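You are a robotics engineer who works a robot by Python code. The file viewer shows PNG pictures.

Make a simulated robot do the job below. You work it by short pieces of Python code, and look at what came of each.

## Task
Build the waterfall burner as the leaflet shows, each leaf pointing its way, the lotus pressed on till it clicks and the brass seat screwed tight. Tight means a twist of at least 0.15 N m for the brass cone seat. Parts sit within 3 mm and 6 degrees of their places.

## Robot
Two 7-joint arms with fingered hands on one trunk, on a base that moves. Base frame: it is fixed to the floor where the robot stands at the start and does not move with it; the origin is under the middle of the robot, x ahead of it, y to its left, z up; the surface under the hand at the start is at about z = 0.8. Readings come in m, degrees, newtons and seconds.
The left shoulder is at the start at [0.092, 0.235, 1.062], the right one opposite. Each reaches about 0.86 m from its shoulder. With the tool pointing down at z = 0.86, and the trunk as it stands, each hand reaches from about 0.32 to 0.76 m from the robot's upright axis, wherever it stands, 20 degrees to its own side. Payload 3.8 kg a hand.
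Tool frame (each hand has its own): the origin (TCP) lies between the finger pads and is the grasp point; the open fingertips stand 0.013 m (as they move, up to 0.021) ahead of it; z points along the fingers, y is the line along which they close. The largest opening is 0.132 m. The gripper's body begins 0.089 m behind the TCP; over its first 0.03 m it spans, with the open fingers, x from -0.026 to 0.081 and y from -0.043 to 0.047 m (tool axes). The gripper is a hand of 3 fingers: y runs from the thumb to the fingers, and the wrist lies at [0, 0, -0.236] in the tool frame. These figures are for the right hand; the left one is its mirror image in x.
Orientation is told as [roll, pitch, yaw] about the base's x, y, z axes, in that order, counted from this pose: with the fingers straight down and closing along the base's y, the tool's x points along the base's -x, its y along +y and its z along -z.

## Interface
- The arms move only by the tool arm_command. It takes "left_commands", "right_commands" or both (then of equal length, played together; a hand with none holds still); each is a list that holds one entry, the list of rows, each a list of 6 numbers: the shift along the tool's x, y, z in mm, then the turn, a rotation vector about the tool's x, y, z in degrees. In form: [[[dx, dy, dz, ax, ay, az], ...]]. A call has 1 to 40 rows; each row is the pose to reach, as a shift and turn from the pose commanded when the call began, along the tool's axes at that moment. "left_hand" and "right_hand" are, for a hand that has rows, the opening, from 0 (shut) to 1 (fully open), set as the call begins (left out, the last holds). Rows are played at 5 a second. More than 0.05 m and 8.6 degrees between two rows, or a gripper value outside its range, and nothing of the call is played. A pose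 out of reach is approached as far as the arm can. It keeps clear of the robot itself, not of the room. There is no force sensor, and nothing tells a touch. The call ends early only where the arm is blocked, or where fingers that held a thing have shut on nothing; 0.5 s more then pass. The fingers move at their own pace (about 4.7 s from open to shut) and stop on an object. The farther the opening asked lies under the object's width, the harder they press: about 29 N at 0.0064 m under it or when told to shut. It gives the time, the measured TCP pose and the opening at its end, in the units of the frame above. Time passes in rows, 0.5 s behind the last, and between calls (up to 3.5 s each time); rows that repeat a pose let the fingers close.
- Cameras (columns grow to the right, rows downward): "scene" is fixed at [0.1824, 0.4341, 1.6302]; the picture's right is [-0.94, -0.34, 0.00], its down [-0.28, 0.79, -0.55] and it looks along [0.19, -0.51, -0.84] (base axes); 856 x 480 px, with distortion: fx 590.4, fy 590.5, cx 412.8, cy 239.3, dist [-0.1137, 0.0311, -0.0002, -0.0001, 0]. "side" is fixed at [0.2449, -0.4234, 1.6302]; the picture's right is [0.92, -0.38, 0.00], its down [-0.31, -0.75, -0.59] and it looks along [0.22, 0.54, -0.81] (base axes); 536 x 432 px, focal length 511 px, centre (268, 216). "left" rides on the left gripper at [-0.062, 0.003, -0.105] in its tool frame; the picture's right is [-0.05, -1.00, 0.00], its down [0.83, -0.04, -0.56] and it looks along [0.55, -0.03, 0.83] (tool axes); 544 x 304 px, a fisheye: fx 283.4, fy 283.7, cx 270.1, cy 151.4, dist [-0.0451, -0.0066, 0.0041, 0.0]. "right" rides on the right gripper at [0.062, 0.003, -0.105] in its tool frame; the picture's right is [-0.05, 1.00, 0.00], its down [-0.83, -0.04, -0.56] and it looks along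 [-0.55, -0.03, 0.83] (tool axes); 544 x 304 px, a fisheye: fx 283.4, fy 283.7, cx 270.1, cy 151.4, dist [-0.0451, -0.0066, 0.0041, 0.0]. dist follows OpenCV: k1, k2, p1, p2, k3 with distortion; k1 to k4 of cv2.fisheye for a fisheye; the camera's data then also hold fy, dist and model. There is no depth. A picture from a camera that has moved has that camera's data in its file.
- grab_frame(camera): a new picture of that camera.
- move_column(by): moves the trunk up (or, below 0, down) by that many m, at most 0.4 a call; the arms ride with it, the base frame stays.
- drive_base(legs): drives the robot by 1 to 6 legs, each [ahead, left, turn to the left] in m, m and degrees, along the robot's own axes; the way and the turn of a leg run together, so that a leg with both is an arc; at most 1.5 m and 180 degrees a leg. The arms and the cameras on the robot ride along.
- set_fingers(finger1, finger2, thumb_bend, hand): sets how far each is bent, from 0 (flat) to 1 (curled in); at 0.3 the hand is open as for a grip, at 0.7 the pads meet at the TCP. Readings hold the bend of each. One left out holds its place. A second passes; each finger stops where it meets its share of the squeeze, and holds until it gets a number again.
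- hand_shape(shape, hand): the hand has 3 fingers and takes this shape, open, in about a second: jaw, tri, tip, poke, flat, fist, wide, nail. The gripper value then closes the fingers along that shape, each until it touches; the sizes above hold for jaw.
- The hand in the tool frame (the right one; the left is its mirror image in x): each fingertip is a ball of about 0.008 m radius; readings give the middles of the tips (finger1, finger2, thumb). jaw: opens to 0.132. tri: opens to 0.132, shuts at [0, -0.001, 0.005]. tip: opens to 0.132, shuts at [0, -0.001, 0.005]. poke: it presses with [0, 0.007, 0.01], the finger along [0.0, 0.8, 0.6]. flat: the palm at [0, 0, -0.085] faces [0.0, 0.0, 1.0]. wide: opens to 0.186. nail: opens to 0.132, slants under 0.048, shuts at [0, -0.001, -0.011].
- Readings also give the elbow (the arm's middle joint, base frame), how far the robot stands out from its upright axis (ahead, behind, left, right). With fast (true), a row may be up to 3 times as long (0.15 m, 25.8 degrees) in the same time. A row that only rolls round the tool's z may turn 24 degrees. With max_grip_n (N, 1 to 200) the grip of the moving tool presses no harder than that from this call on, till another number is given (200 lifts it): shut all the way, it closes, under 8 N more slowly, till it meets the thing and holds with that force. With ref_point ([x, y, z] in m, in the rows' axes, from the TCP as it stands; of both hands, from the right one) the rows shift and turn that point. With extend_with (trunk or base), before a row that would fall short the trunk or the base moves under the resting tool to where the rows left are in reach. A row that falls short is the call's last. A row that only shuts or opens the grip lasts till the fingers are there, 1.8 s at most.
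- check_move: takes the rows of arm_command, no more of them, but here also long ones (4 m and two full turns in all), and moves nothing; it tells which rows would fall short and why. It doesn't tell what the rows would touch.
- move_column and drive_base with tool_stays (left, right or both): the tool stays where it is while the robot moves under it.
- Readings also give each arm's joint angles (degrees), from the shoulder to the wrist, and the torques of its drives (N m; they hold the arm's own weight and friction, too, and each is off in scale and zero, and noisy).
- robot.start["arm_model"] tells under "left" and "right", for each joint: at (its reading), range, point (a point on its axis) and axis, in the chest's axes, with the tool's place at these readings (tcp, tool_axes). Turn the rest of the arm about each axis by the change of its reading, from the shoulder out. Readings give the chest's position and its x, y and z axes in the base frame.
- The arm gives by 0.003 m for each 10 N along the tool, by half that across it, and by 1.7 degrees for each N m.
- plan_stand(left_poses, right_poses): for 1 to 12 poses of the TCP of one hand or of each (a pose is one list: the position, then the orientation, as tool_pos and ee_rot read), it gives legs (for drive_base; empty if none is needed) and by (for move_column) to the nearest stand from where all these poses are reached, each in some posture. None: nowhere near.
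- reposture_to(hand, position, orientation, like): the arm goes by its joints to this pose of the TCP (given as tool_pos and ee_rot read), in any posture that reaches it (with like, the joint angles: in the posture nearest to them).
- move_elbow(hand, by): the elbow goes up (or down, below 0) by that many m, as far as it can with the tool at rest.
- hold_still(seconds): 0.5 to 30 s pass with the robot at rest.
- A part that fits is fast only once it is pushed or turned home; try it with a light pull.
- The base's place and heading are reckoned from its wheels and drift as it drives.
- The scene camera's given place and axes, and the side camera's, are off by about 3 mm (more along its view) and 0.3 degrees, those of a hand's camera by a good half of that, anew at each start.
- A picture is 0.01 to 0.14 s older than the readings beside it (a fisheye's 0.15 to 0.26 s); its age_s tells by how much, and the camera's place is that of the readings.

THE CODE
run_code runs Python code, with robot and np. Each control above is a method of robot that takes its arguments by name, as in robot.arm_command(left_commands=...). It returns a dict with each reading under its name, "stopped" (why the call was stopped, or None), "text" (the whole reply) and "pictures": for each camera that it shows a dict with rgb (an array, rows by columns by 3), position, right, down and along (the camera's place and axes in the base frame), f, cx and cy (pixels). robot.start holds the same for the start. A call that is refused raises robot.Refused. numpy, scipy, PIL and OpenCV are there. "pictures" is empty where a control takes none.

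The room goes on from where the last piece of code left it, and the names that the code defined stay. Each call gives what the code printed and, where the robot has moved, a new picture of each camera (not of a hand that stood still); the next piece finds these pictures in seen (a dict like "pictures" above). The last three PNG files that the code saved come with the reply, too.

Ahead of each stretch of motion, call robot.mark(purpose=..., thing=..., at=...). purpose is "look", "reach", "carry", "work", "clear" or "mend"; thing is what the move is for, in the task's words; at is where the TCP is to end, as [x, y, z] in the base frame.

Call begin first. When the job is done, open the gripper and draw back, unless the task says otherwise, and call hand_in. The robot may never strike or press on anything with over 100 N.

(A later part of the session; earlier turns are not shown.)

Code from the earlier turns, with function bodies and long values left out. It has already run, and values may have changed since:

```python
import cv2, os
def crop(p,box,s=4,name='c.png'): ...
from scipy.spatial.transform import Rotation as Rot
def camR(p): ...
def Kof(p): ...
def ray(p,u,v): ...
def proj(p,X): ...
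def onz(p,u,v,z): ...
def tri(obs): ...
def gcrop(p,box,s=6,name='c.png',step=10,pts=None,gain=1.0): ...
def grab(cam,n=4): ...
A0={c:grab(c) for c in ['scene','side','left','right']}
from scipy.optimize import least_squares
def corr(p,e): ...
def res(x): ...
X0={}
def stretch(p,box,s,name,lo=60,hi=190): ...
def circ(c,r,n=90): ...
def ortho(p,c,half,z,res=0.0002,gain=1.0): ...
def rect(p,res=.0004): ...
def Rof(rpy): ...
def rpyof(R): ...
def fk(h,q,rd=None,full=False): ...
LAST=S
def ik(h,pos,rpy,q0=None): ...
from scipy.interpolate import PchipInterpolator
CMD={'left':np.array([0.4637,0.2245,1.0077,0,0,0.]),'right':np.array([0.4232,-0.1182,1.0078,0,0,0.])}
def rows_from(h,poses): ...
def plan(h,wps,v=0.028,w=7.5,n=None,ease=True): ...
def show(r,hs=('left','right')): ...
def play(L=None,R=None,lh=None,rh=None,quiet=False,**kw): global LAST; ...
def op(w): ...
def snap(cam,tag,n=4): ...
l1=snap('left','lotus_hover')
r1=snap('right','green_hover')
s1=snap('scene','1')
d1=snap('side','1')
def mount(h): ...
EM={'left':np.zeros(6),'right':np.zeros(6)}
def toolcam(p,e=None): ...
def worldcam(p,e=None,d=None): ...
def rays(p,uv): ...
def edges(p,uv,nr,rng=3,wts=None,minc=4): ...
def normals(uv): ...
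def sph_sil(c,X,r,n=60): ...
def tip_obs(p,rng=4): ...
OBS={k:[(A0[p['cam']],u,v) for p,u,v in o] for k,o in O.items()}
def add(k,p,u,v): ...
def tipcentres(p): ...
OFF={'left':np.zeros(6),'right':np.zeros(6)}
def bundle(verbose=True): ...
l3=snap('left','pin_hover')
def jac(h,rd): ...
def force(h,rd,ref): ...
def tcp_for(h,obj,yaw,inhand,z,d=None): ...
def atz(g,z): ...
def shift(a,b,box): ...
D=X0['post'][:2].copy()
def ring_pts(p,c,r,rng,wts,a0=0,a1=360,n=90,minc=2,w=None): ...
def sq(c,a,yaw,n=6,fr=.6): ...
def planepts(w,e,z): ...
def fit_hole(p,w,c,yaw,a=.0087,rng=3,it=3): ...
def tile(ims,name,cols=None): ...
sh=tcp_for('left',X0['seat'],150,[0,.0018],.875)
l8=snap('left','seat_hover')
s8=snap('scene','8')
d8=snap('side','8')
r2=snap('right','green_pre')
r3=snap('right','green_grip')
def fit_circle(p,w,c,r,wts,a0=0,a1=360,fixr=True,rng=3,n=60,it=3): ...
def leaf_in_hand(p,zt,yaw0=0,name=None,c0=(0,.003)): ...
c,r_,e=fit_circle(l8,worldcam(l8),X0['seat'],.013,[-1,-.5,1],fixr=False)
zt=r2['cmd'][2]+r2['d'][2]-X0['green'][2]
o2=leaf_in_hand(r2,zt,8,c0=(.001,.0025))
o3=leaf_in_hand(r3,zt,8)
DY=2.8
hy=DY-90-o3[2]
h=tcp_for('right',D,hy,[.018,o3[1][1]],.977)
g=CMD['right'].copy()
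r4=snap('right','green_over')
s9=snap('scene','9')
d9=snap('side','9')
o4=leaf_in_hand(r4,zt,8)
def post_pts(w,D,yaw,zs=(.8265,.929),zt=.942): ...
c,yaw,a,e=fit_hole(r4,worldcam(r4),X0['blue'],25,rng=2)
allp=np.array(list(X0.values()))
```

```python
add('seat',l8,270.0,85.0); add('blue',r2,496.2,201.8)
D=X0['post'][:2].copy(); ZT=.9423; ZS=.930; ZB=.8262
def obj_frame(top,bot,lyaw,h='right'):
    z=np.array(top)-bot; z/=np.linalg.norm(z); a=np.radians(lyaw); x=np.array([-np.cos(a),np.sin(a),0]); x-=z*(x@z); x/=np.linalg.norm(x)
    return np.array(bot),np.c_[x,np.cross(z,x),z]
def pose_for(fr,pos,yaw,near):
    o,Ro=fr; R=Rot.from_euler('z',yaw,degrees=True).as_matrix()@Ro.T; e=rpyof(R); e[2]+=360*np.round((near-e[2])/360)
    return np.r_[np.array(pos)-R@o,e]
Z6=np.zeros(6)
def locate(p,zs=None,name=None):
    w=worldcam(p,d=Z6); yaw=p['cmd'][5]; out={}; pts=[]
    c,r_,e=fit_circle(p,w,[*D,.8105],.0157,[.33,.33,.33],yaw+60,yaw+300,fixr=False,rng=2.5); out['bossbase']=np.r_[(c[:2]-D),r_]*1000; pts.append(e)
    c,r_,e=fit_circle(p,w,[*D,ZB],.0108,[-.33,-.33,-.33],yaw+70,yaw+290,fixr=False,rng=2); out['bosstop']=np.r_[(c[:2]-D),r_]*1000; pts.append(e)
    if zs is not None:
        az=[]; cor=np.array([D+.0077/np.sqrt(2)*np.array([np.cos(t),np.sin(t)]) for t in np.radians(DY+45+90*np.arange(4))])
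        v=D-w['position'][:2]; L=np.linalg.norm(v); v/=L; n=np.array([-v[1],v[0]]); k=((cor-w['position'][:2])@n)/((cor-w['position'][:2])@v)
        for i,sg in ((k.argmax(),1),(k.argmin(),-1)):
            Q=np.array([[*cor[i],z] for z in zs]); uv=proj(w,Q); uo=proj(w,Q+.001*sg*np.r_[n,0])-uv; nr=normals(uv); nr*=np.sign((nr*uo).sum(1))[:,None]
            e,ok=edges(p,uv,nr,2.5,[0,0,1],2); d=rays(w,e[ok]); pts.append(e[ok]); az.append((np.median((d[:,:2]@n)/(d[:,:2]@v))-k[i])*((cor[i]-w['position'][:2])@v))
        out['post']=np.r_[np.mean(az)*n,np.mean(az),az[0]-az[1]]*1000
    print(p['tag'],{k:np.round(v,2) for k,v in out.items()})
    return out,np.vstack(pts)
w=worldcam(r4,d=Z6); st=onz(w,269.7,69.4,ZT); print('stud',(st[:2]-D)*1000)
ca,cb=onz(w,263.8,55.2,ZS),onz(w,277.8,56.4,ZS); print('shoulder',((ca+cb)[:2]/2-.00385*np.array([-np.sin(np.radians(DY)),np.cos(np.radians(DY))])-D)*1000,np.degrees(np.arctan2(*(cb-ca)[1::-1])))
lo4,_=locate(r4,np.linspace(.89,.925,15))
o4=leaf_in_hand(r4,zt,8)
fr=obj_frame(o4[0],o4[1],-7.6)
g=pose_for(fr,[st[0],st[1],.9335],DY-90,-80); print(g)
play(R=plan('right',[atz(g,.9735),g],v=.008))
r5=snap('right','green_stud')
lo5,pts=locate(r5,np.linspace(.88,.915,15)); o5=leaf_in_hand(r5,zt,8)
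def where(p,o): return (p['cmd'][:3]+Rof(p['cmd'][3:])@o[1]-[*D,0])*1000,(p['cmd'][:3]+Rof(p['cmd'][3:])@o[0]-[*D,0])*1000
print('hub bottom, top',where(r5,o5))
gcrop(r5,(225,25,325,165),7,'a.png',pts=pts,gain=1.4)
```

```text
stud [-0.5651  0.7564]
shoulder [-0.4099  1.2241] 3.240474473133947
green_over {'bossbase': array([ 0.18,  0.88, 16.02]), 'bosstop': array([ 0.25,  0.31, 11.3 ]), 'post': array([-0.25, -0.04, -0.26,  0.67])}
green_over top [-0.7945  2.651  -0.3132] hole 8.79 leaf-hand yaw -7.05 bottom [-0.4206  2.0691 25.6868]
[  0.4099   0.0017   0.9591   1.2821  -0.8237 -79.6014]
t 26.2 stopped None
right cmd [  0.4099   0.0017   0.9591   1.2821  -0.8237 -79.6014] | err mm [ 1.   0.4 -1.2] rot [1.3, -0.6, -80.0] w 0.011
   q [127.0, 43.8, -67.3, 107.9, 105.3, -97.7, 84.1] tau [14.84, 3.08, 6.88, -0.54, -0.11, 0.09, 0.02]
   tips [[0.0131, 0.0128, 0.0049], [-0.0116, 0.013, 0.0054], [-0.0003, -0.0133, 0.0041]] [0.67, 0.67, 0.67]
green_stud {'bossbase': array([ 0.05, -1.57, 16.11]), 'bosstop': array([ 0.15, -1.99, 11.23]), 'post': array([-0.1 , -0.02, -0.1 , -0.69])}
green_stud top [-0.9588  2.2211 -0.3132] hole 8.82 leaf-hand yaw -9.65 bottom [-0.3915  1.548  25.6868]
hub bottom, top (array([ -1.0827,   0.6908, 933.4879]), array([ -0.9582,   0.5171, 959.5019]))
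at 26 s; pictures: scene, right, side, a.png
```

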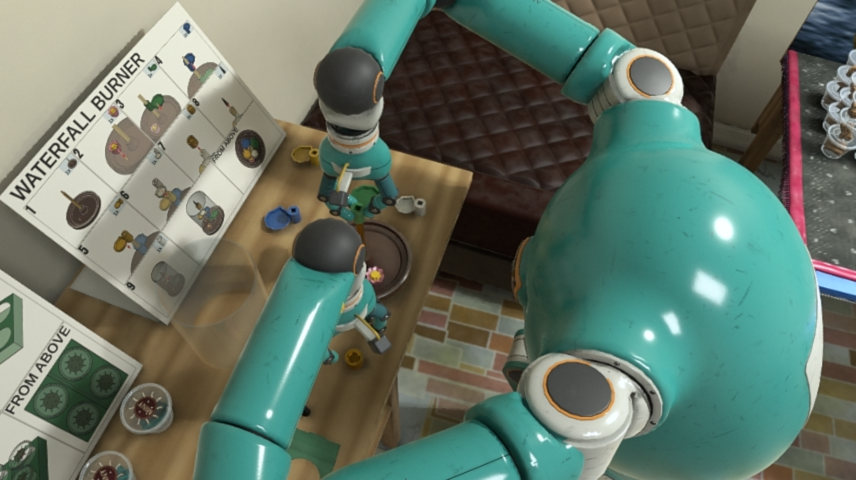

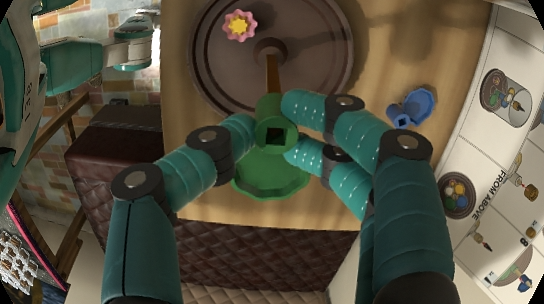

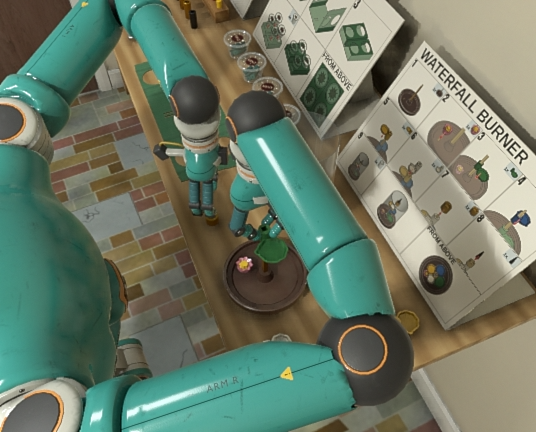

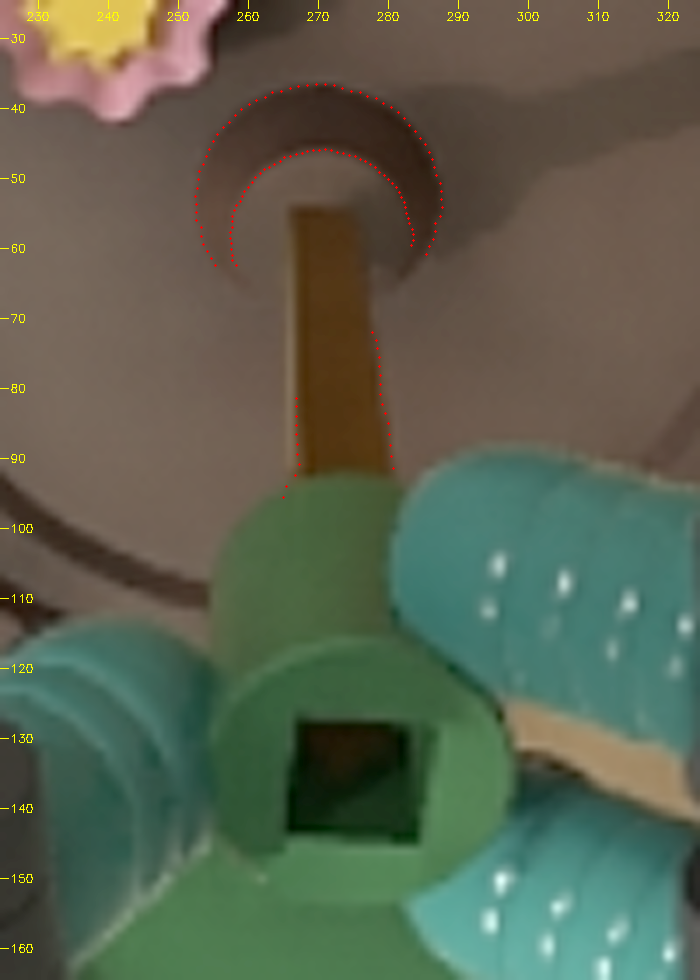

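```python
s10=snap('scene','10'); d10=snap('side','10')
print('dish',shift(d9,d10,(222,250,256,300)),shift(s9,s10,(366,250,412,300)))
c,yaw,a,e=fit_hole(r5,worldcam(r5),X0['blue'],31,rng=2); print(c,yaw,a); add('blue',r5,*proj(worldcam(r5),c))
def warp_to(src,wsrc,dst,wdst,box,plane):
    # picture src as dst would see it, for the plane (point, normal)
    x0,y0,x1,y1=box; uu,vv=np.meshgrid(np.arange(x0,x1),np.arange(y0,y1)); d=rays(wdst,np.c_[uu.ravel(),vv.ravel()])
    X=wdst['position']+d*(((plane[0]-wdst['position'])@plane[1])/(d@plane[1]))[:,None]; uv=proj(wsrc,X).reshape(uu.shape+(2,)).astype(np.float32)
    return cv2.remap(src['rgbf'],uv[...,0],uv[...,1],cv2.INTER_CUBIC)
def track(src,dst,X,nrm=(0,0,1),hw=14):
    ws,wd=worldcam(src),worldcam(dst); uv=proj(wd,X); m=np.round(uv).astype(int); box=(m[0]-hw,m[1]-hw,m[0]+hw,m[1]+hw)
    t=dict(rgbf=dst['rgbf'].copy()); t['rgbf'][box[1]:box[3],box[0]:box[2]]=warp_to(src,ws,dst,wd,box,(np.array(X),np.array(nrm,float)))
    s=shift(t,dst,box); return uv+s[:2],s
NL=np.array([-.8685,0,.4958])
for p in (r4,r5):
    uv,s=track(A0['right'],p,X0['fa'],NL); print(uv,s); add('fa',p,*uv)
for p in (r4,r5):
    w=worldcam(p); c,r_,e=fit_circle(p,w,[*D,.8105],.016,[.33,.33,.33],-20,220,rng=3); add('boss',p,*proj(w,c))
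for p,a0,a1 in ((A0['right'],150,340),(A0['left'],-30,150),(d1,160,340)):
    w=worldcam(p); c,r_,e=fit_circle(p,w,[*D,.8105],.016,[.33,.33,.33],a0,a1,rng=2); print(c,len(e)); add('boss',p,*proj(w,c))
bundle()
for p in (r1,r2,r3,r4,r5): 
    pf,Rf=fk('right',p['rd']['right_joint angles'],p['rd']); print(p['tag'],(p['position']-worldcam(p,e=Z6,d=Z6)['position'])*1000,(np.array(p['rd']['right_tool_pos'])-p['cmd'][:3])*1000,(pf-p['cmd'][:3])*1000,p['rd']['chest position'])
r5b=snap('right','green_stud_b'); print(shift(r5,r5b,(215,5,300,80)),shift(r5,r5b,(258,118,296,152)))
```

```text
dish [-0.   -0.01  1.  ] [ 0.02 -0.03  1.  ]
[ 0.56   -0.0447  0.8261] 30.032144991524913 0.008387221710609842
[454.7288 182.2579] [0.65 0.15 0.96]
[455.1719 195.8215] [0.96 0.68 0.88]
[0.4138 0.0011 0.8105] 60
[ 0.4127 -0.0008  0.8105] 60
[0.4138 0.0014 0.8105] 60
scene [-0.08  2.96 -2.58] [-0.24  0.52  0.16]
side [-0.36  2.74 -2.03] [-0.15  0.1   0.06]
left [ 0.21  0.16 -0.3 ] [-0.05  0.12  0.26]
right [-0.23 -0.09 -3.11] [-0.41  0.05 -0.14]
offL [ 0.16 -0.09  0.4 ] [-0.08 -0.02 -0.01]
offR [ 0.13 -0.06 -0.18] [ 0.    0.03 -0.05]
left start [0.27 0.24 0.58] [-0.06 -0.02 -0.02]
right start [-0.04 -0.07  0.07] [ 0.02  0.02 -0.1 ]
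left lotus_hover [-0.43 -0.49  0.26] [-0.11 -0.02 -0.01]
right green_hover [-0.68 -0.33 -0.3 ] [-0.07  0.06 -0.02]
left lotus_grip [0.02 0.01 0.37] [-0.15 -0.05 -0.08]
left pin_hover [0.24 0.45 0.52] [-0.11 -0.03 -0.01]
left seat_hover [ 0.6  -2.17  0.36] [-0.16 -0.02  0.03]
right green_pre [0.08 0.43 0.03] [-0.04  0.01  0.03]
right green_over [ 0.56 -0.91 -0.16] [-0.01  0.12 -0.17]
right green_stud [ 0.51  0.31 -0.75] [ 0.17  0.03 -0.23]
yellow [ 0.5802 -0.1729  0.826 ] [0.1 0.  0.1 0.1]
blue [ 0.5597 -0.044   0.8259] [0.4 0.4 0.5 0.1 0.4 0.3 0.2 0.1]
green [ 0.443  -0.1786  0.8259] [0.3 0.1 0.2 0.3 0.1 0.2]
white [ 0.3641 -0.1302  0.826 ] [0.1 0.2 0.4]
post [0.4132 0.0008 0.9424] [0.2 0.2 0.5 0.2 0.2]
pin [0.3843 0.0276 0.8197] [0.1 0.4 0.1 0.  0.1]
seat [0.3659 0.1616 0.8189] [0.6 0.2 0.2 0.2 0.2 0.1 0.6]
lotus [0.4557 0.2436 0.8169] [0.2 0.2 0.1 0.2]
cone [0.4023 0.2552 0.8405] [0.1 0.5 0.1 0.1 0.2 0.1]
card1 [0.4887 0.2811 0.8007] [0.2 0.4 0.5 0.3 0.1 0.2]
card2 [0.3382 0.2814 0.8007] [0.2 0.3 0.2 0.1]
card3 [0.3392 0.6979 0.8007] [0.1 0.2]
h1 [0.4533 0.344  0.8007] [0.1 0.1]
h2 [0.3733 0.3444 0.8008] [0.2 0.1]
h3 [0.4547 0.6337 0.8007] [0.2 0.1]
h4 [0.3743 0.634  0.8007] [0.2 0.1]
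leafletc [ 0.6619 -0.2144  0.8027] [0.1 0.5 0.6]
fa [ 0.6845 -0.1295  0.8445] [0.3 0.3 0.1 0.2 0.2]
boss [0.4135 0.0008 0.8122] [0.2 0.1 0.1 0.1 0. ]
green_hover [-0.6275  0.1219 -0.2   ] [-0.9 -1.   0.1] [-0.5428  0.5974 -1.3718] [0.0448, 0.0006, 1.0574]
green_pre [-1.4413  0.0961 -1.2   ] [-1.1138 -0.1259  0.6   ] [-0.2794  0.0825 -0.5619] [0.0449, 0.0002, 1.0561]
green_grip [-1.3413  0.0961 -1.    ] [-0.9138 -0.1259  0.8   ] [-0.2794  0.0825 -0.5619] [0.0449, 0.0002, 1.0561]
green_over [ 1.9074 -2.0492 -0.4   ] [ 0.7733 -0.3138  0.9   ] [ 1.1205 -1.0032  0.2845] [0.0443, 0.0005, 1.0578]
green_stud [ 1.121   0.1677 -1.0699] [ 1.0128  0.3835 -1.2254] [ 0.5201  1.0484 -1.1063] [0.0443, 0.0005, 1.0578]
[-0.  0.  1.] [0. 0. 1.]
at 26 s; pictures: none, as the robot has not moved
```

```python
l9=snap('left','seat_hover2'); print(shift(l8,l9,(245,60,295,108)), l9['position']-l8['position'], LAST['left_tool_pos'], l8['rd']['left_tool_pos'])
D=np.array([.4133,.0008])
def where(p,o):
    d=p.get('d',Z6); R=Rot.from_rotvec(d[3:]).as_matrix()@Rof(p['cmd'][3:]); return [(p['cmd'][:3]+d[:3]+R@o[i]-[*D,0])*1000 for i in (1,0)]
o5=leaf_in_hand(r5b,zt,8); print(where(r5,o5))
w=worldcam(r5)
pts=post_pts(w,D,DY,zs=np.linspace(.827,.93,14))
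a=gcrop(r5b,(245,35,305,115),12,None,pts=pts,gain=1.4)
# leaf outline in the tool frame, three moments
ims=[ortho(toolcam(p),[-.02,.002],.036,zt+.0175,.00015,1.3) for p in (r2,r3,r4,r5b)]
tile(ims,'b.png',2); tile([a,o5[3]],'a.png')
for p in (r3,r4,r5b): print(shift(r2,p,(240,180,300,200)),shift(r2,p,(259,118,290,146)))
```

```text
[-4.76  2.74  0.95] [-0.0006 -0.0013 -0.0017] [0.3668, 0.1622, 0.8733] [0.3673, 0.1625, 0.8743]
green_stud_b top [-0.8598  2.2584 -0.3132] hole 8.85 leaf-hand yaw -9.62 bottom [-0.2697  1.5972 25.6868]
[array([ -0.6634,   1.0591, 932.7368]), array([ -0.5316,   0.7819, 958.7501])]
[2.07 1.88 0.87] [1.79 2.64 0.99]
[4.63 2.68 0.67] [2.52 2.85 0.92]
[4.97 1.91 0.64] [1.43 3.18 0.89]
at 26 s; pictures: b.png, a.png
```

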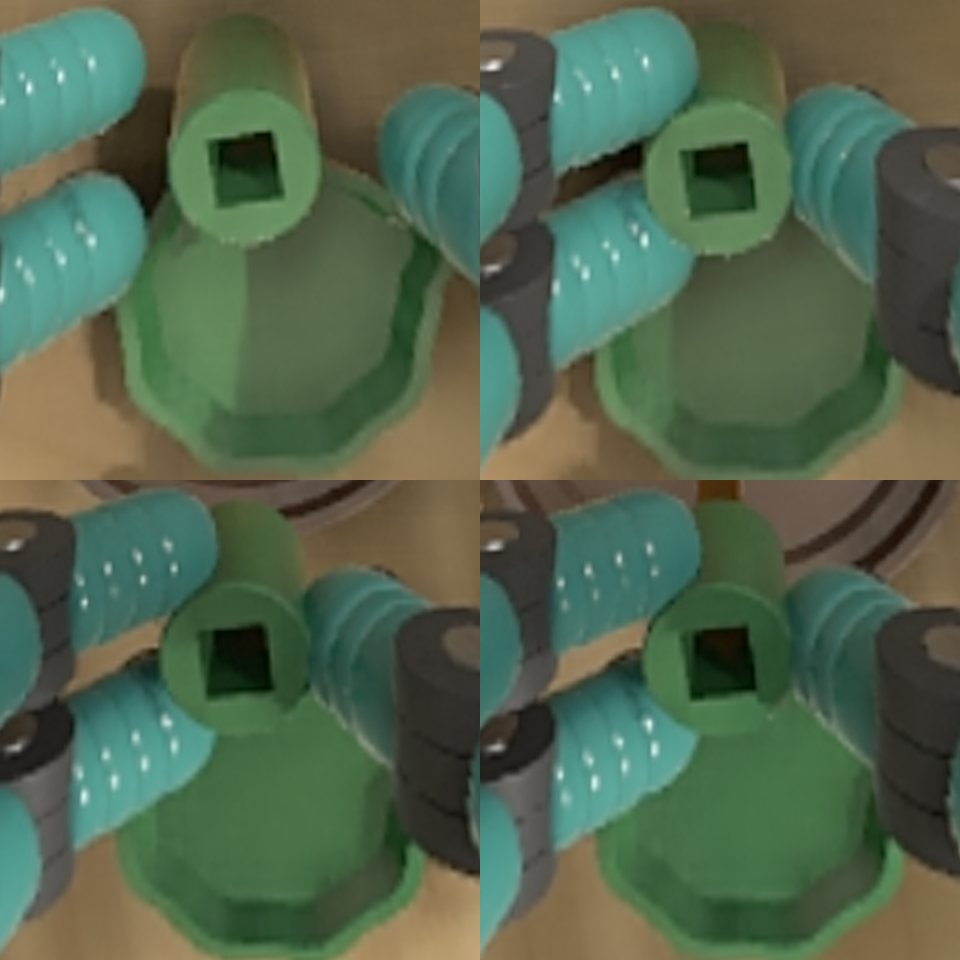

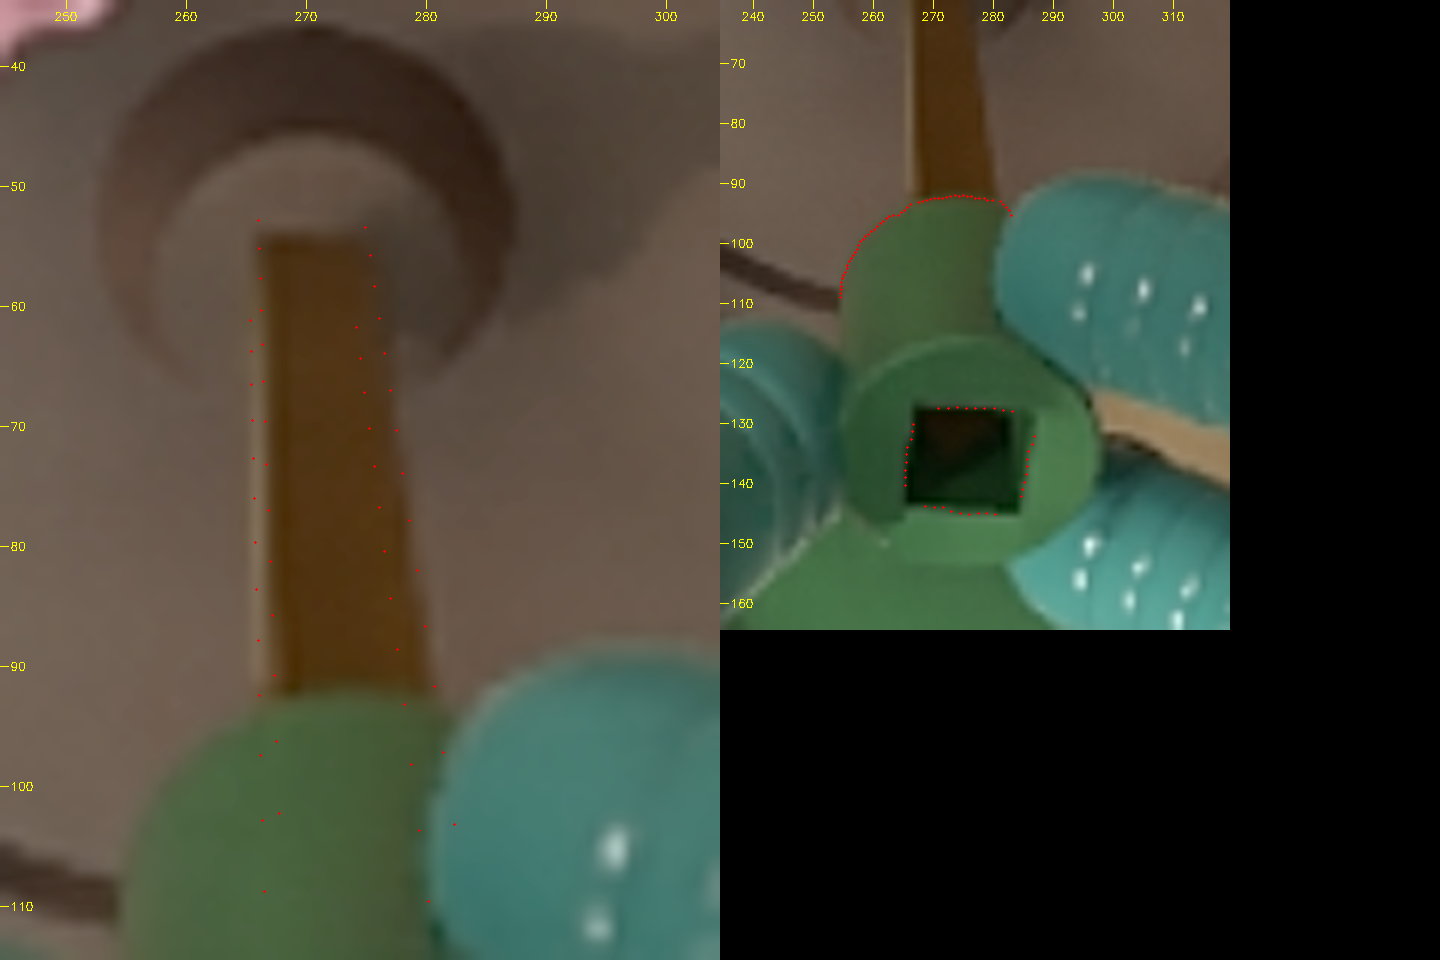

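```python
def wait(t=.5):
    global LAST
    LAST=robot.hold_still(seconds=t); return LAST
for p in (l1,r1,l3,l8,r4,r2): p['loaded']=True
def localize(p,marks=(),boss=True,verbose=True):
    # pose error d of this hand picture from known landmarks
    h=p['cam']; p['d']=OFF[h].copy(); yaw=p['cmd'][5]+(180 if h=='left' else 0)
    for it in range(2):
        w=worldcam(p); ob=[]
        if boss:
            c,r_,e=fit_circle(p,w,[*D,.812],.016,[.33,.33,.33],yaw+60,yaw+300,rng=3); ob.append(([*D,.812],proj(w,c),.15))
        for m in marks:
            if isinstance(m,str):
                if m=='fa': ob.append((X0['fa'],track(A0['right'],p,X0['fa'],NL)[0],.4))
                elif m=='lotus': ob.append((LOT,track(REFL,p,LOT,hw=10)[0],.3))
                else: c,_,_,_=fit_hole(p,w,X0[m],LY[m],rng=2.5); ob.append((X0[m],proj(w,c),.3))
            else: ob.append(m)
        def f(d):
            w=worldcam(p,d=d)
            return np.concatenate([(d-OFF[h])/np.r_[[.0006]*3,[.002]*3],(p['cmd'][:3]+d[:3]-p['rd'][h+'_tool_pos'])/.0008,(worldcam(p,e=Z6,d=d)['position']-p['position'])/.0008]+[(proj(w,X)-uv)/s for X,uv,s in ob])
        s=least_squares(f,p['d'],x_scale=.001,loss='soft_l1'); p['d']=s.x
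    if verbose: print(p['tag'],'d',np.round(s.x[:3]*1000,2),np.round(np.degrees(s.x[3:]),2),'res',np.round(s.fun[12:],1))
    return ob
LY={'blue':31,'yellow':-5,'white':0}
wait(); show(LAST,['right'])
r6=snap('right','green_stud2'); print(shift(r5,r6,(215,5,300,80)),shift(r5,r6,(258,118,296,152)))
ob=localize(r6,['blue','fa'])
for k,(X,uv,s) in zip(['boss','blue','fa'],ob): add(k,r6,*uv)
add('seat',l9,270-4.76,85+2.74)
bundle(False); print(EM,OFF,r6['d'],X0['post'],X0['boss'],r2['d'],X0['green'])
D=(X0['post'][:2]+X0['boss'][:2])/2; zt=r2['cmd'][2]+r2['d'][2]-X0['green'][2]
o6=leaf_in_hand(r6,zt,8); print(where(r6,o6))
c,yaw,a,e=fit_hole(r3,worldcam(r3),X0['blue'],31,rng=2); print('r2->r3',shift(r2,r3,(470,172,515,220)),shift(r2,r3,(455,10,540,110)))
```

```text
t 26.7 stopped None
right cmd [  0.4099   0.0017   0.9591   1.2821  -0.8237 -79.6014] | err mm [ 1.   0.5 -1.1] rot [1.3, -0.6, -80.0] w 0.011
   q [127.0, 43.8, -67.3, 107.9, 105.3, -97.7, 84.1] tau [15.67, 3.15, 7.23, -0.51, -0.02, 0.07, 0.07]
   tips [[0.0131, 0.0128, 0.0049], [-0.0116, 0.013, 0.0054], [-0.0003, -0.0133, 0.0041]] [0.67, 0.67, 0.67]
[-1.13  0.3   0.99] [ 0.01 -0.02  1.  ]
green_stud2 d [ 1.08  0.75 -1.06] [ 0.2  -0.   -0.17] res [ 0.4 -0.5 -0.   0.6 -1.5 -0.4]
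{'left': array([ 0.0002,  0.0002, -0.0002, -0.0005,  0.0026,  0.005 ]), 'right': array([-0.0002,  0.0001, -0.0032, -0.0059,  0.0006, -0.003 ])} {'left': array([ 0.0001, -0.    ,  0.0001, -0.0005, -0.0001, -0.0003]), 'right': array([ 0.0005,  0.0002, -0.0007,  0.0007,  0.0001, -0.0018])} [ 0.001   0.0005 -0.001   0.0034  0.0002 -0.0044] [0.4133 0.0005 0.9424] [0.4133 0.0007 0.8121] [-0.0003  0.0006  0.0004 -0.0015 -0.      0.0009] [ 0.4428 -0.1786  0.826 ]
green_stud2 top [-1.0283  2.2325 -0.0349] hole 8.86 leaf-hand yaw -9.73 bottom [-0.4708  1.5291 25.9651]
[array([ -0.2059,   1.198 , 932.187 ]), array([ -0.0481,   0.9501, 958.2008])]
r2->r3 [1.18 0.91 0.98] [1.91 1.19 0.99]
at 27 s; pictures: scene, side
```

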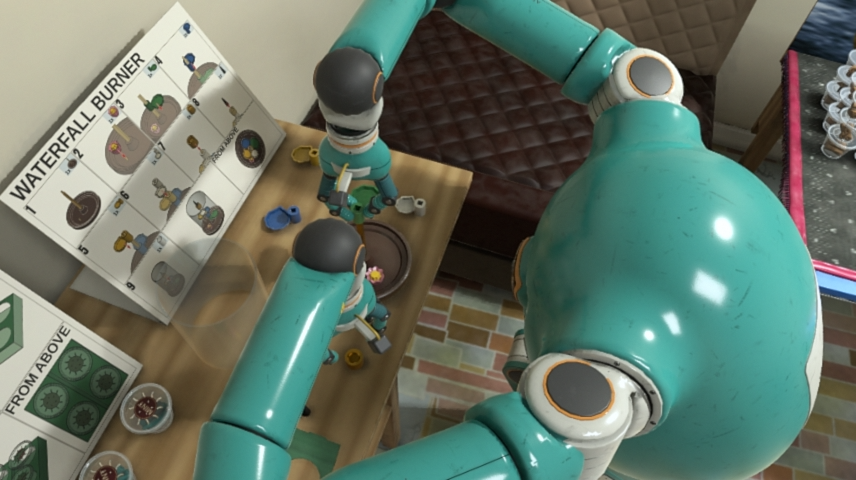

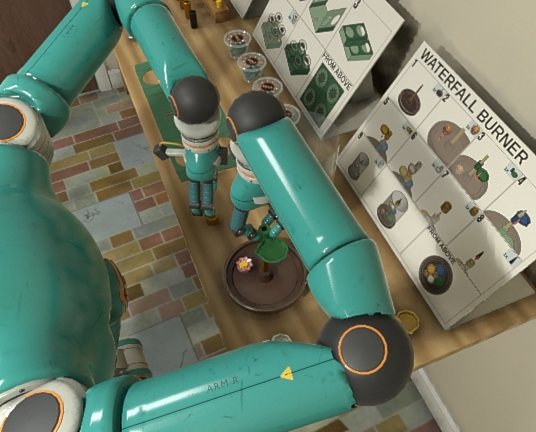

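```python
def pose_cmd(fr,pos,yaw,near,d):
    g=pose_for(fr,pos,yaw,near); R=Rot.from_rotvec(-d[3:]).as_matrix()@Rof(g[3:]); e=rpyof(R); e[2]+=360*np.round((near-e[2])/360); return np.r_[g[:3]-d[:3],e]
o6=leaf_in_hand(r6,-.0003,8)
fr=obj_frame(o6[0],o6[1],-9.1)
G_=lambda z: pose_cmd(fr,[*D,z],DY-90,-80,r6['d'])
print(G_(.932))
r=play(R=[G_(z) for z in (.9322,.9315,.930,.9285,.927,.927)])
print(force('right',r,r6['rd']))
r7=snap('right','green_in'); localize(r7,['blue','fa']); o7=leaf_in_hand(r7,-.0003,8); print(where(r7,o7), shift(r6,r7,(258,118,296,152)))
gcrop(r7,(225,25,325,165),7,'a.png',gain=1.4)
```

```text
green_stud2 top [-0.8644  2.2376 -0.3   ] hole 8.83 leaf-hand yaw -9.52 bottom [-0.3602  1.5437 25.7   ]
[  0.41     0.0005   0.9587   1.5012  -1.3041 -77.8512]
t 28.0 stopped None
right cmd [  0.41     0.0005   0.9537   1.5012  -1.3041 -77.8512] | err mm [ 0.3 -1.1  0.4] rot [1.3, -1.3, -78.1] w 0.011
   q [126.8, 43.6, -67.6, 108.5, 104.6, -98.0, 82.9] tau [14.65, 3.11, 6.94, -0.89, -0.05, 0.01, 0.08]
   tips [[0.0131, 0.0128, 0.0049], [-0.0116, 0.013, 0.0054], [-0.0003, -0.0133, 0.0041]] [0.67, 0.67, 0.67]
(array([ 0.3, -0.3, -1.5]), array([-1.02, -0.04, -0.29, -0.38, -0.03, -0.06,  0.01]))
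green_in d [ 0.37 -0.55 -0.13] [ 0.08  0.01 -0.37] res [-0.2 -0.5  0.3  1.3 -0.5  0.1]
green_in top [-0.921   2.2126 -0.3   ] hole 8.85 leaf-hand yaw -9.47 bottom [-0.0114  1.6623 25.7   ]
[array([ -0.5507,  -0.7083, 927.8888]), array([ -0.6109,  -1.0808, 953.9078])] [0.01 0.12 0.99]
at 28 s; pictures: scene, right, side, a.png
```

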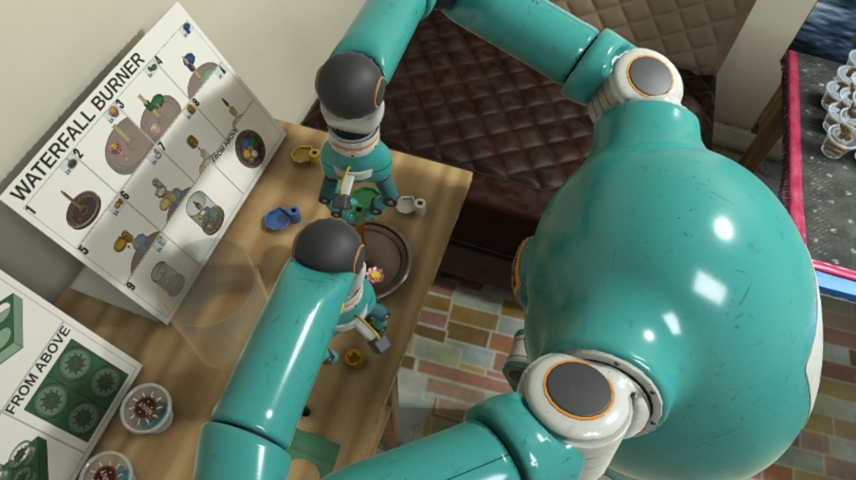

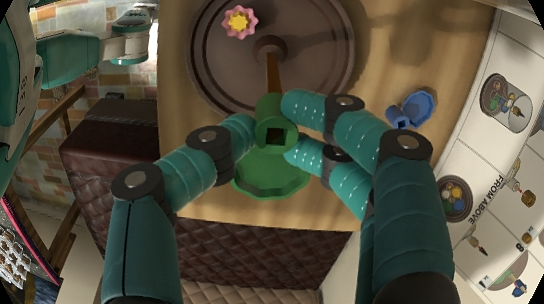

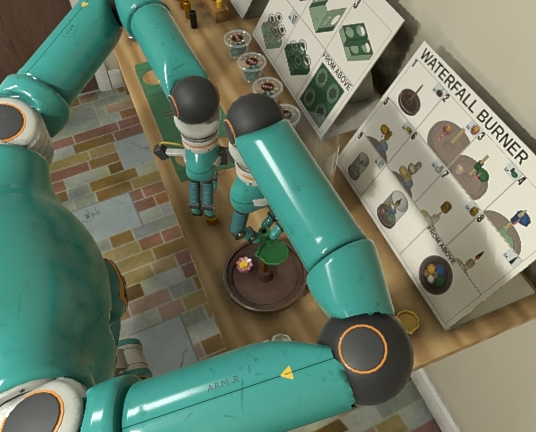

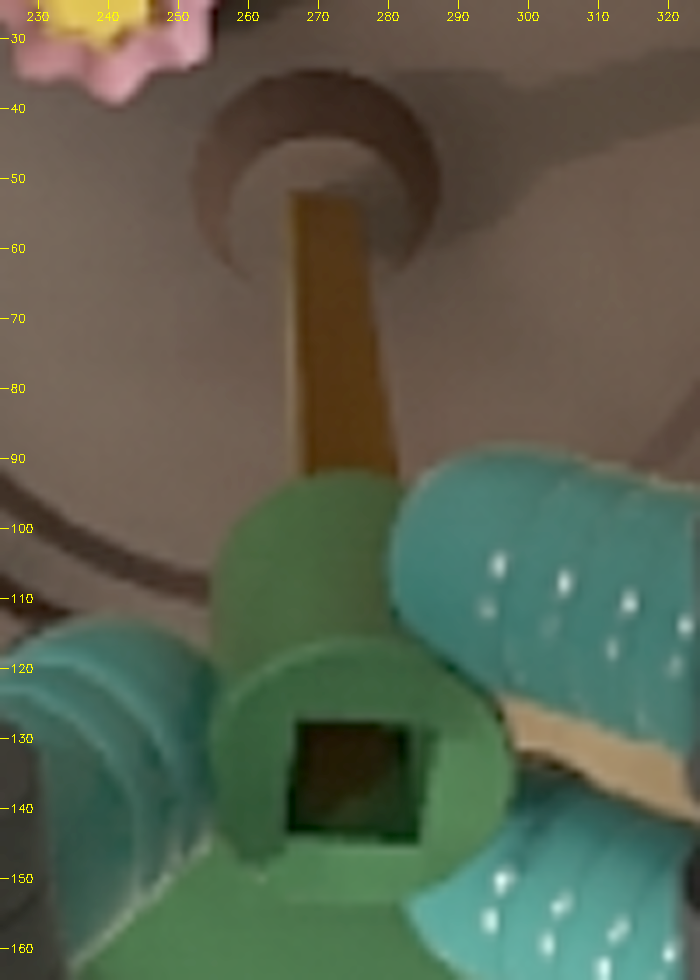

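```python
dm=(r6['d']+r7['d'])/2
G_=lambda z: pose_cmd(fr,[*D,z],DY-90,-80,dm)
r=play(R=[G_(z) for z in (.926,.924,.9215,.919,.918)])
print(force('right',r,r6['rd']))
r8=snap('right','green_in2'); localize(r8,['fa']); o8=leaf_in_hand(r8,-.0003,8); print(where(r8,o8), shift(r6,r8,(258,118,296,152)))
gcrop(r8,(225,25,325,165),7,'a.png',gain=1.4)
```

```text
t 29.5 stopped None
right cmd [  0.4103   0.001    0.9442   1.5106  -1.2457 -77.7895] | err mm [ 0.   0.5 -0.7] rot [1.4, -1.3, -77.7] w 0.0087
   q [125.8, 43.4, -68.1, 109.1, 103.6, -97.3, 82.8] tau [14.91, 3.77, 6.65, -0.65, 0.13, 0.03, 0.02]
   tips [[0.0131, 0.0128, 0.0049], [-0.0116, 0.013, 0.0054], [-0.0002, -0.0137, 0.0058]] [0.67, 0.67, 0.68]
(array([-0.5, -0.3, -1.3]), array([-0.76,  0.62, -0.58, -0.14,  0.15, -0.04, -0.05]))
green_in2 d [ 0.06 -0.51 -0.86] [-0.07  0.01 -0.03] res [-0.1  0.5  0.2 -0.5]
green_in2 top [-0.4586  1.9519 -0.3   ] hole 8.8 leaf-hand yaw -7.69 bottom [-0.3204  2.1649 25.7   ]
[array([ -0.0028,  -0.3816, 917.7334]), array([ -0.9648,  -0.1241, 943.7156])] [-0.47 -0.21  0.85]
at 29 s; pictures: scene, right, side, a.png
```

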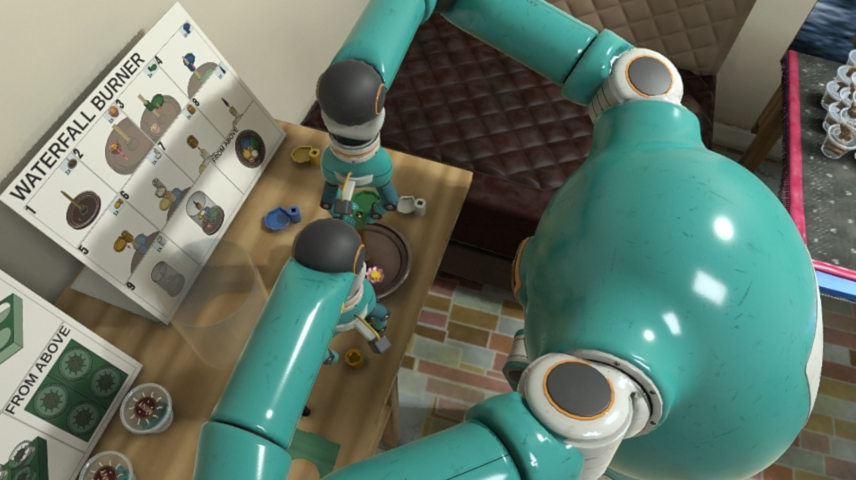

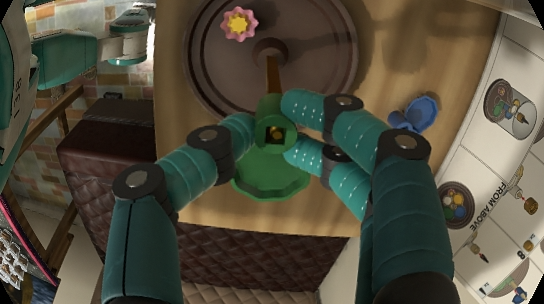

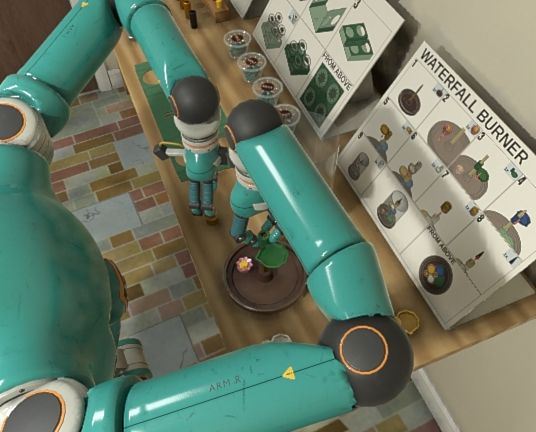

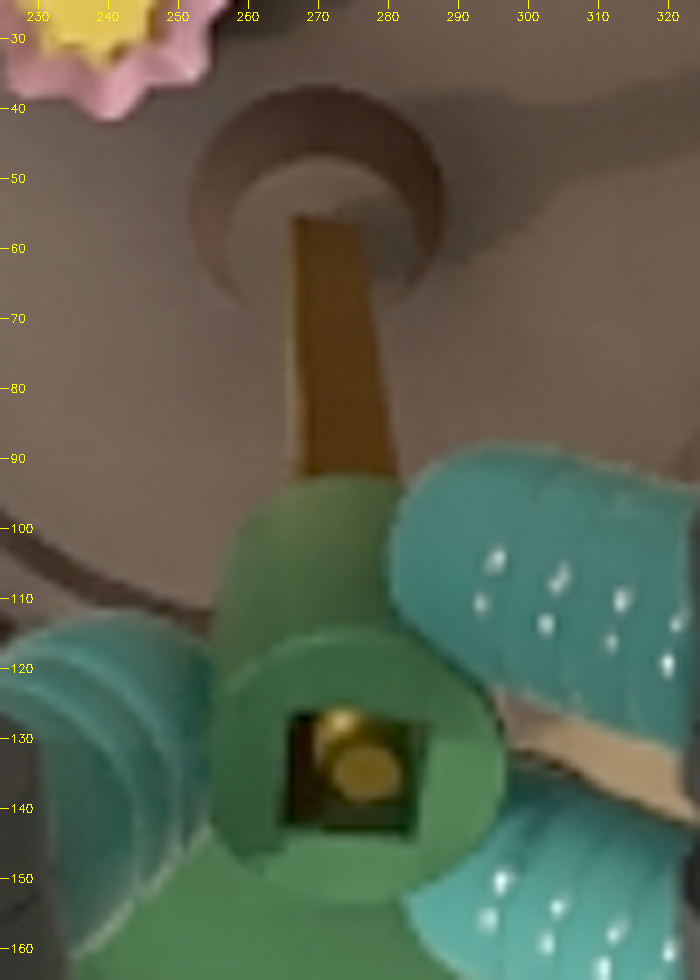

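```python
def plan(h,wps,v=0.028,w=7.5,n=None,settle=0):
    W=np.array([CMD[h]]+[np.array(x,float) for x in wps])
    d=np.maximum(np.linalg.norm(np.diff(W[:,:3],axis=0),axis=1)/v,np.linalg.norm(np.diff(W[:,3:],axis=0),axis=1)/w)+1e-6
    t=np.r_[0,np.cumsum(d)]; F=PchipInterpolator(t,W,axis=0)
    tt=np.linspace(0,t[-1],800); Q=F(tt)
    c=np.r_[0,np.cumsum(np.maximum(np.linalg.norm(np.diff(Q[:,:3],axis=0),axis=1)/v,np.linalg.norm(np.diff(Q[:,3:],axis=0),axis=1)/w)+1e-9)]
    if n is None: n=max(int(np.ceil(c[-1]+2.45)),5)
    wt=np.ones(n); wt[0]=.45; wt[1]=.85; wt[-3:]=[.75,.4,.1]
    u=np.cumsum(wt)/wt.sum()*c[-1]
    out=[F(np.interp(x,c,tt)) for x in u]; return out+[out[-1]]*settle
g=CMD['right']+[.0005,.0001,0,0,0,0]
r=play(R=plan('right',[atz(g,.935),atz(g,.8595)],v=.012))
print(force('right',r,r6['rd']))
r9=snap('right','green_down')
robot.mark(purpose='clear',thing='green leaf',at=[float(g[0]),float(g[1]),.8595])
play(R=[CMD['right']]*2,rh=op(.04))
r10=snap('right','green_free'); s11=snap('scene','11'); d11=snap('side','11')
tile([gcrop(p,(190,30,350,304),4,None,gain=1.4) for p in (r9,r10)],'a.png')
```

```text
t 31.8 stopped None
right cmd [  0.4108   0.0011   0.8595   1.5106  -1.2457 -77.7895] | err mm [ 0.6 -0.5  0.4] rot [1.4, -1.3, -77.7] w 0.0085
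   q [118.5, 42.0, -74.2, 112.4, 94.1, -90.7, 84.3] tau [14.97, 2.44, 7.33, 0.59, -0.21, 0.38, 0.13]
   tips [[0.0131, 0.0128, 0.0049], [-0.0116, 0.013, 0.0054], [-0.0002, -0.0137, 0.0058]] [0.67, 0.67, 0.68]
(array([ 0.4,  1.4, -1.9]), array([-0.7 , -0.71,  0.1 ,  1.1 , -0.19,  0.31,  0.06]))
t 33.3 stopped None
right cmd [  0.4108   0.0011   0.8595   1.5106  -1.2457 -77.7895] | err mm [ 0.6 -0.2  0.5] rot [1.4, -1.3, -77.7] w 0.04
   q [118.5, 42.0, -74.2, 112.4, 94.1, -90.7, 84.3] tau [15.19, 3.18, 7.52, 0.46, -0.02, 0.02, 0.1]
   tips [[0.0118, 0.0281, 0.0048], [-0.0118, 0.0277, 0.005], [0.0004, -0.0287, 0.0043]] [0.58, 0.58, 0.58]
at 33 s; pictures: scene, right, side, a.png
```

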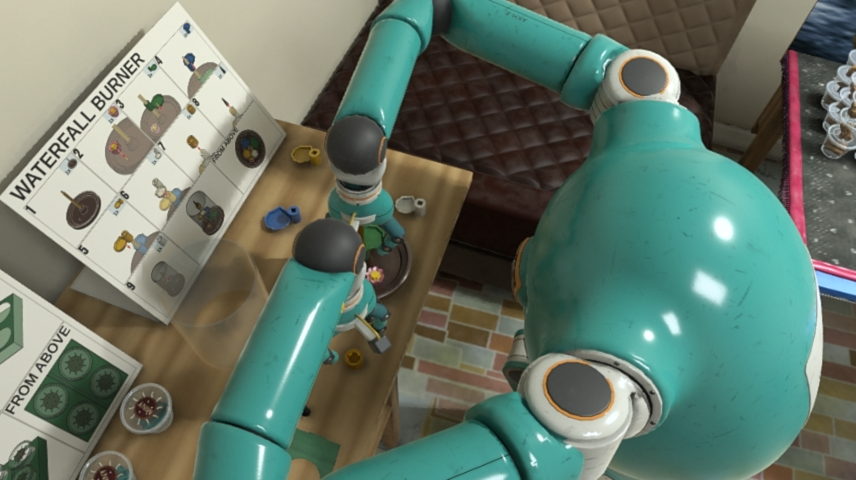

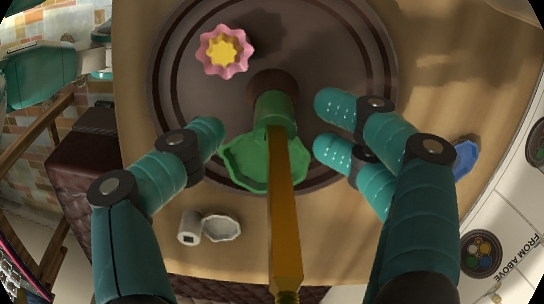

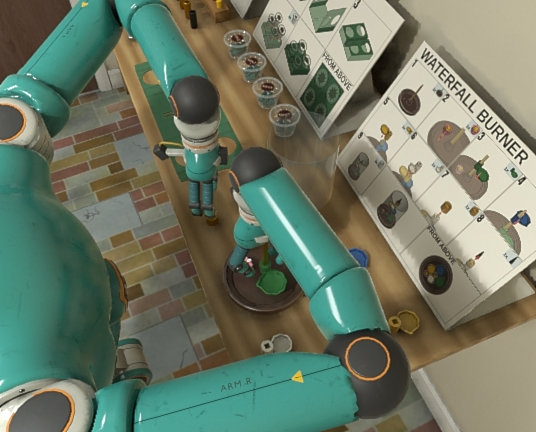

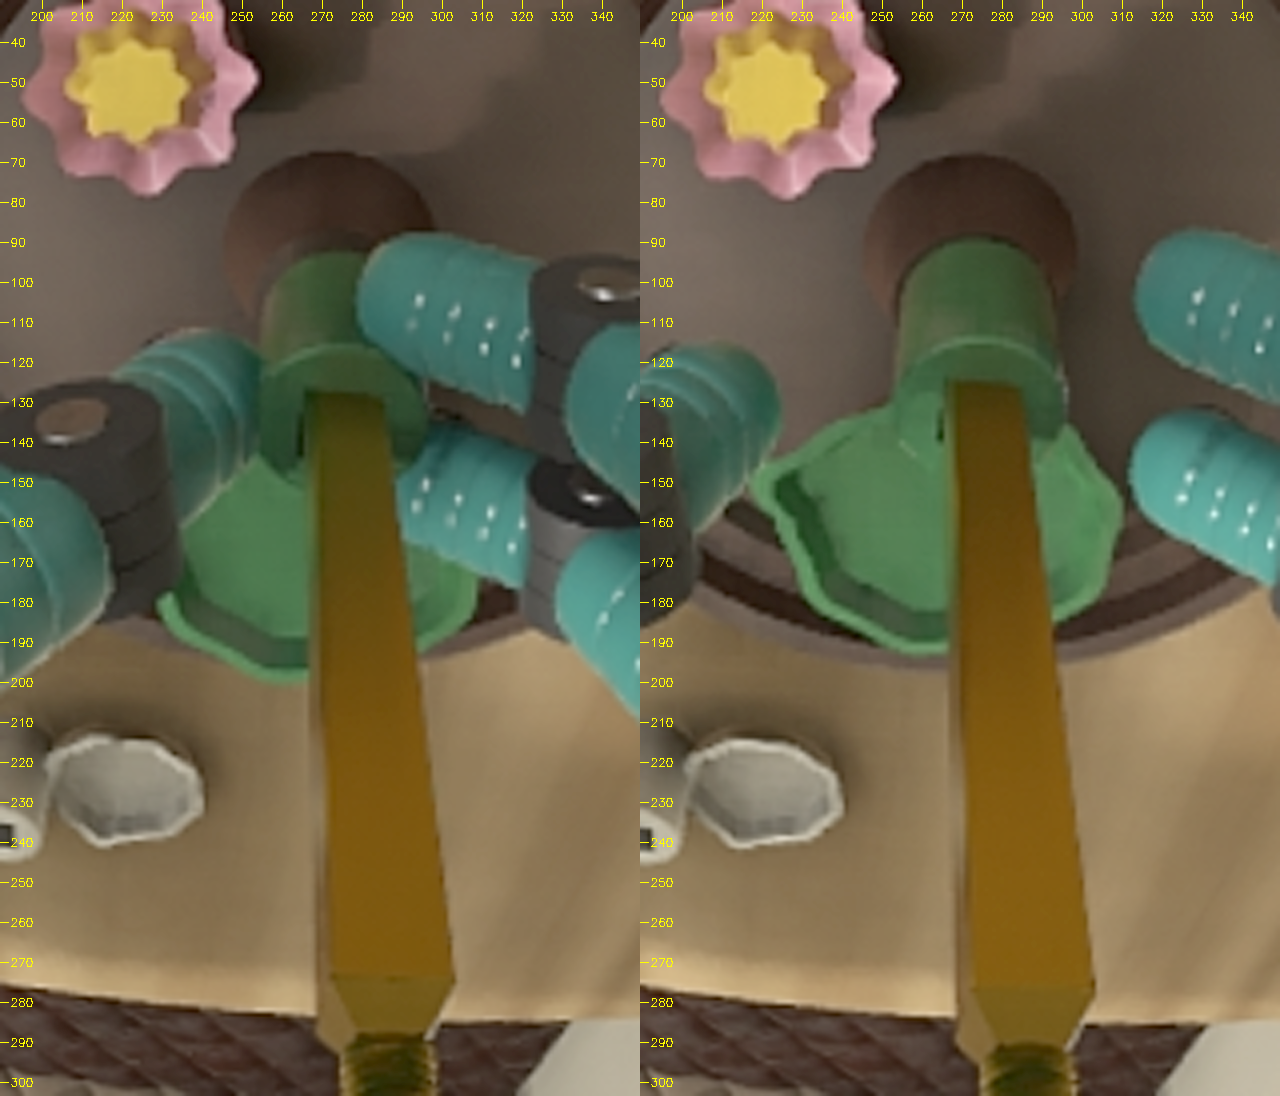

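```python
OFF['right']=np.array([0,0,-.0003,0,0,-.001])
g=CMD['right'].copy()
h=tcp_for('right',X0['blue'],31,[-.0003,.0022],.865)
robot.mark(purpose='reach',thing='blue leaf',at=[float(h[0]),float(h[1]),.824])
play(R=plan('right',[[.4135,-.008,.885,1,-1,-78],[.432,-.045,.905,0,0,-62],[.51,-.055,.895,0,0,-12],h],settle=1))
r11=snap('right','blue_hover'); s12=snap('scene','12'); d12=snap('side','12')
w=worldcam(r11,d=Z6); c,yaw,a,e=fit_hole(r11,w,X0['blue'],31); print(c,yaw,a,X0['blue'])
print('dish',shift(d8,d12,(222,250,256,300)),shift(d8,d12,(258,230,272,246)),shift(s9,s12,(352,208,368,224)),shift(s8,s12,(366,266,384,284)))
tile([gcrop(r11,(215,55,325,175),5,None,pts=e),gcrop(d12,(215,220,325,340),5,None,gain=1.3)],'a.png')
```

```text
t 37.4 stopped None
right cmd [ 0.5601 -0.046   0.865   0.      0.     31.    ] | err mm [ 1.2 -0.6 -0.3] rot [0.1, 0.3, 30.8] w 0.04
   q [114.0, 42.2, -69.4, 81.7, 91.1, -95.0, -56.1] tau [17.5, 4.34, 7.16, 1.04, 0.03, 0.01, 0.18]
   tips [[0.0118, 0.0281, 0.0048], [-0.0118, 0.0277, 0.005], [0.0004, -0.0287, 0.0043]] [0.58, 0.58, 0.58]
[ 0.5594 -0.0436  0.8261] 30.038299625569802 0.008905434626638778 [ 0.5592 -0.044   0.8261]
dish [ 0.03 -0.02  1.  ] [0.06 0.02 0.99] [ 0.05 -0.14  0.97] [0.05 0.   1.  ]
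at 37 s; pictures: scene, right, side, a.png
```

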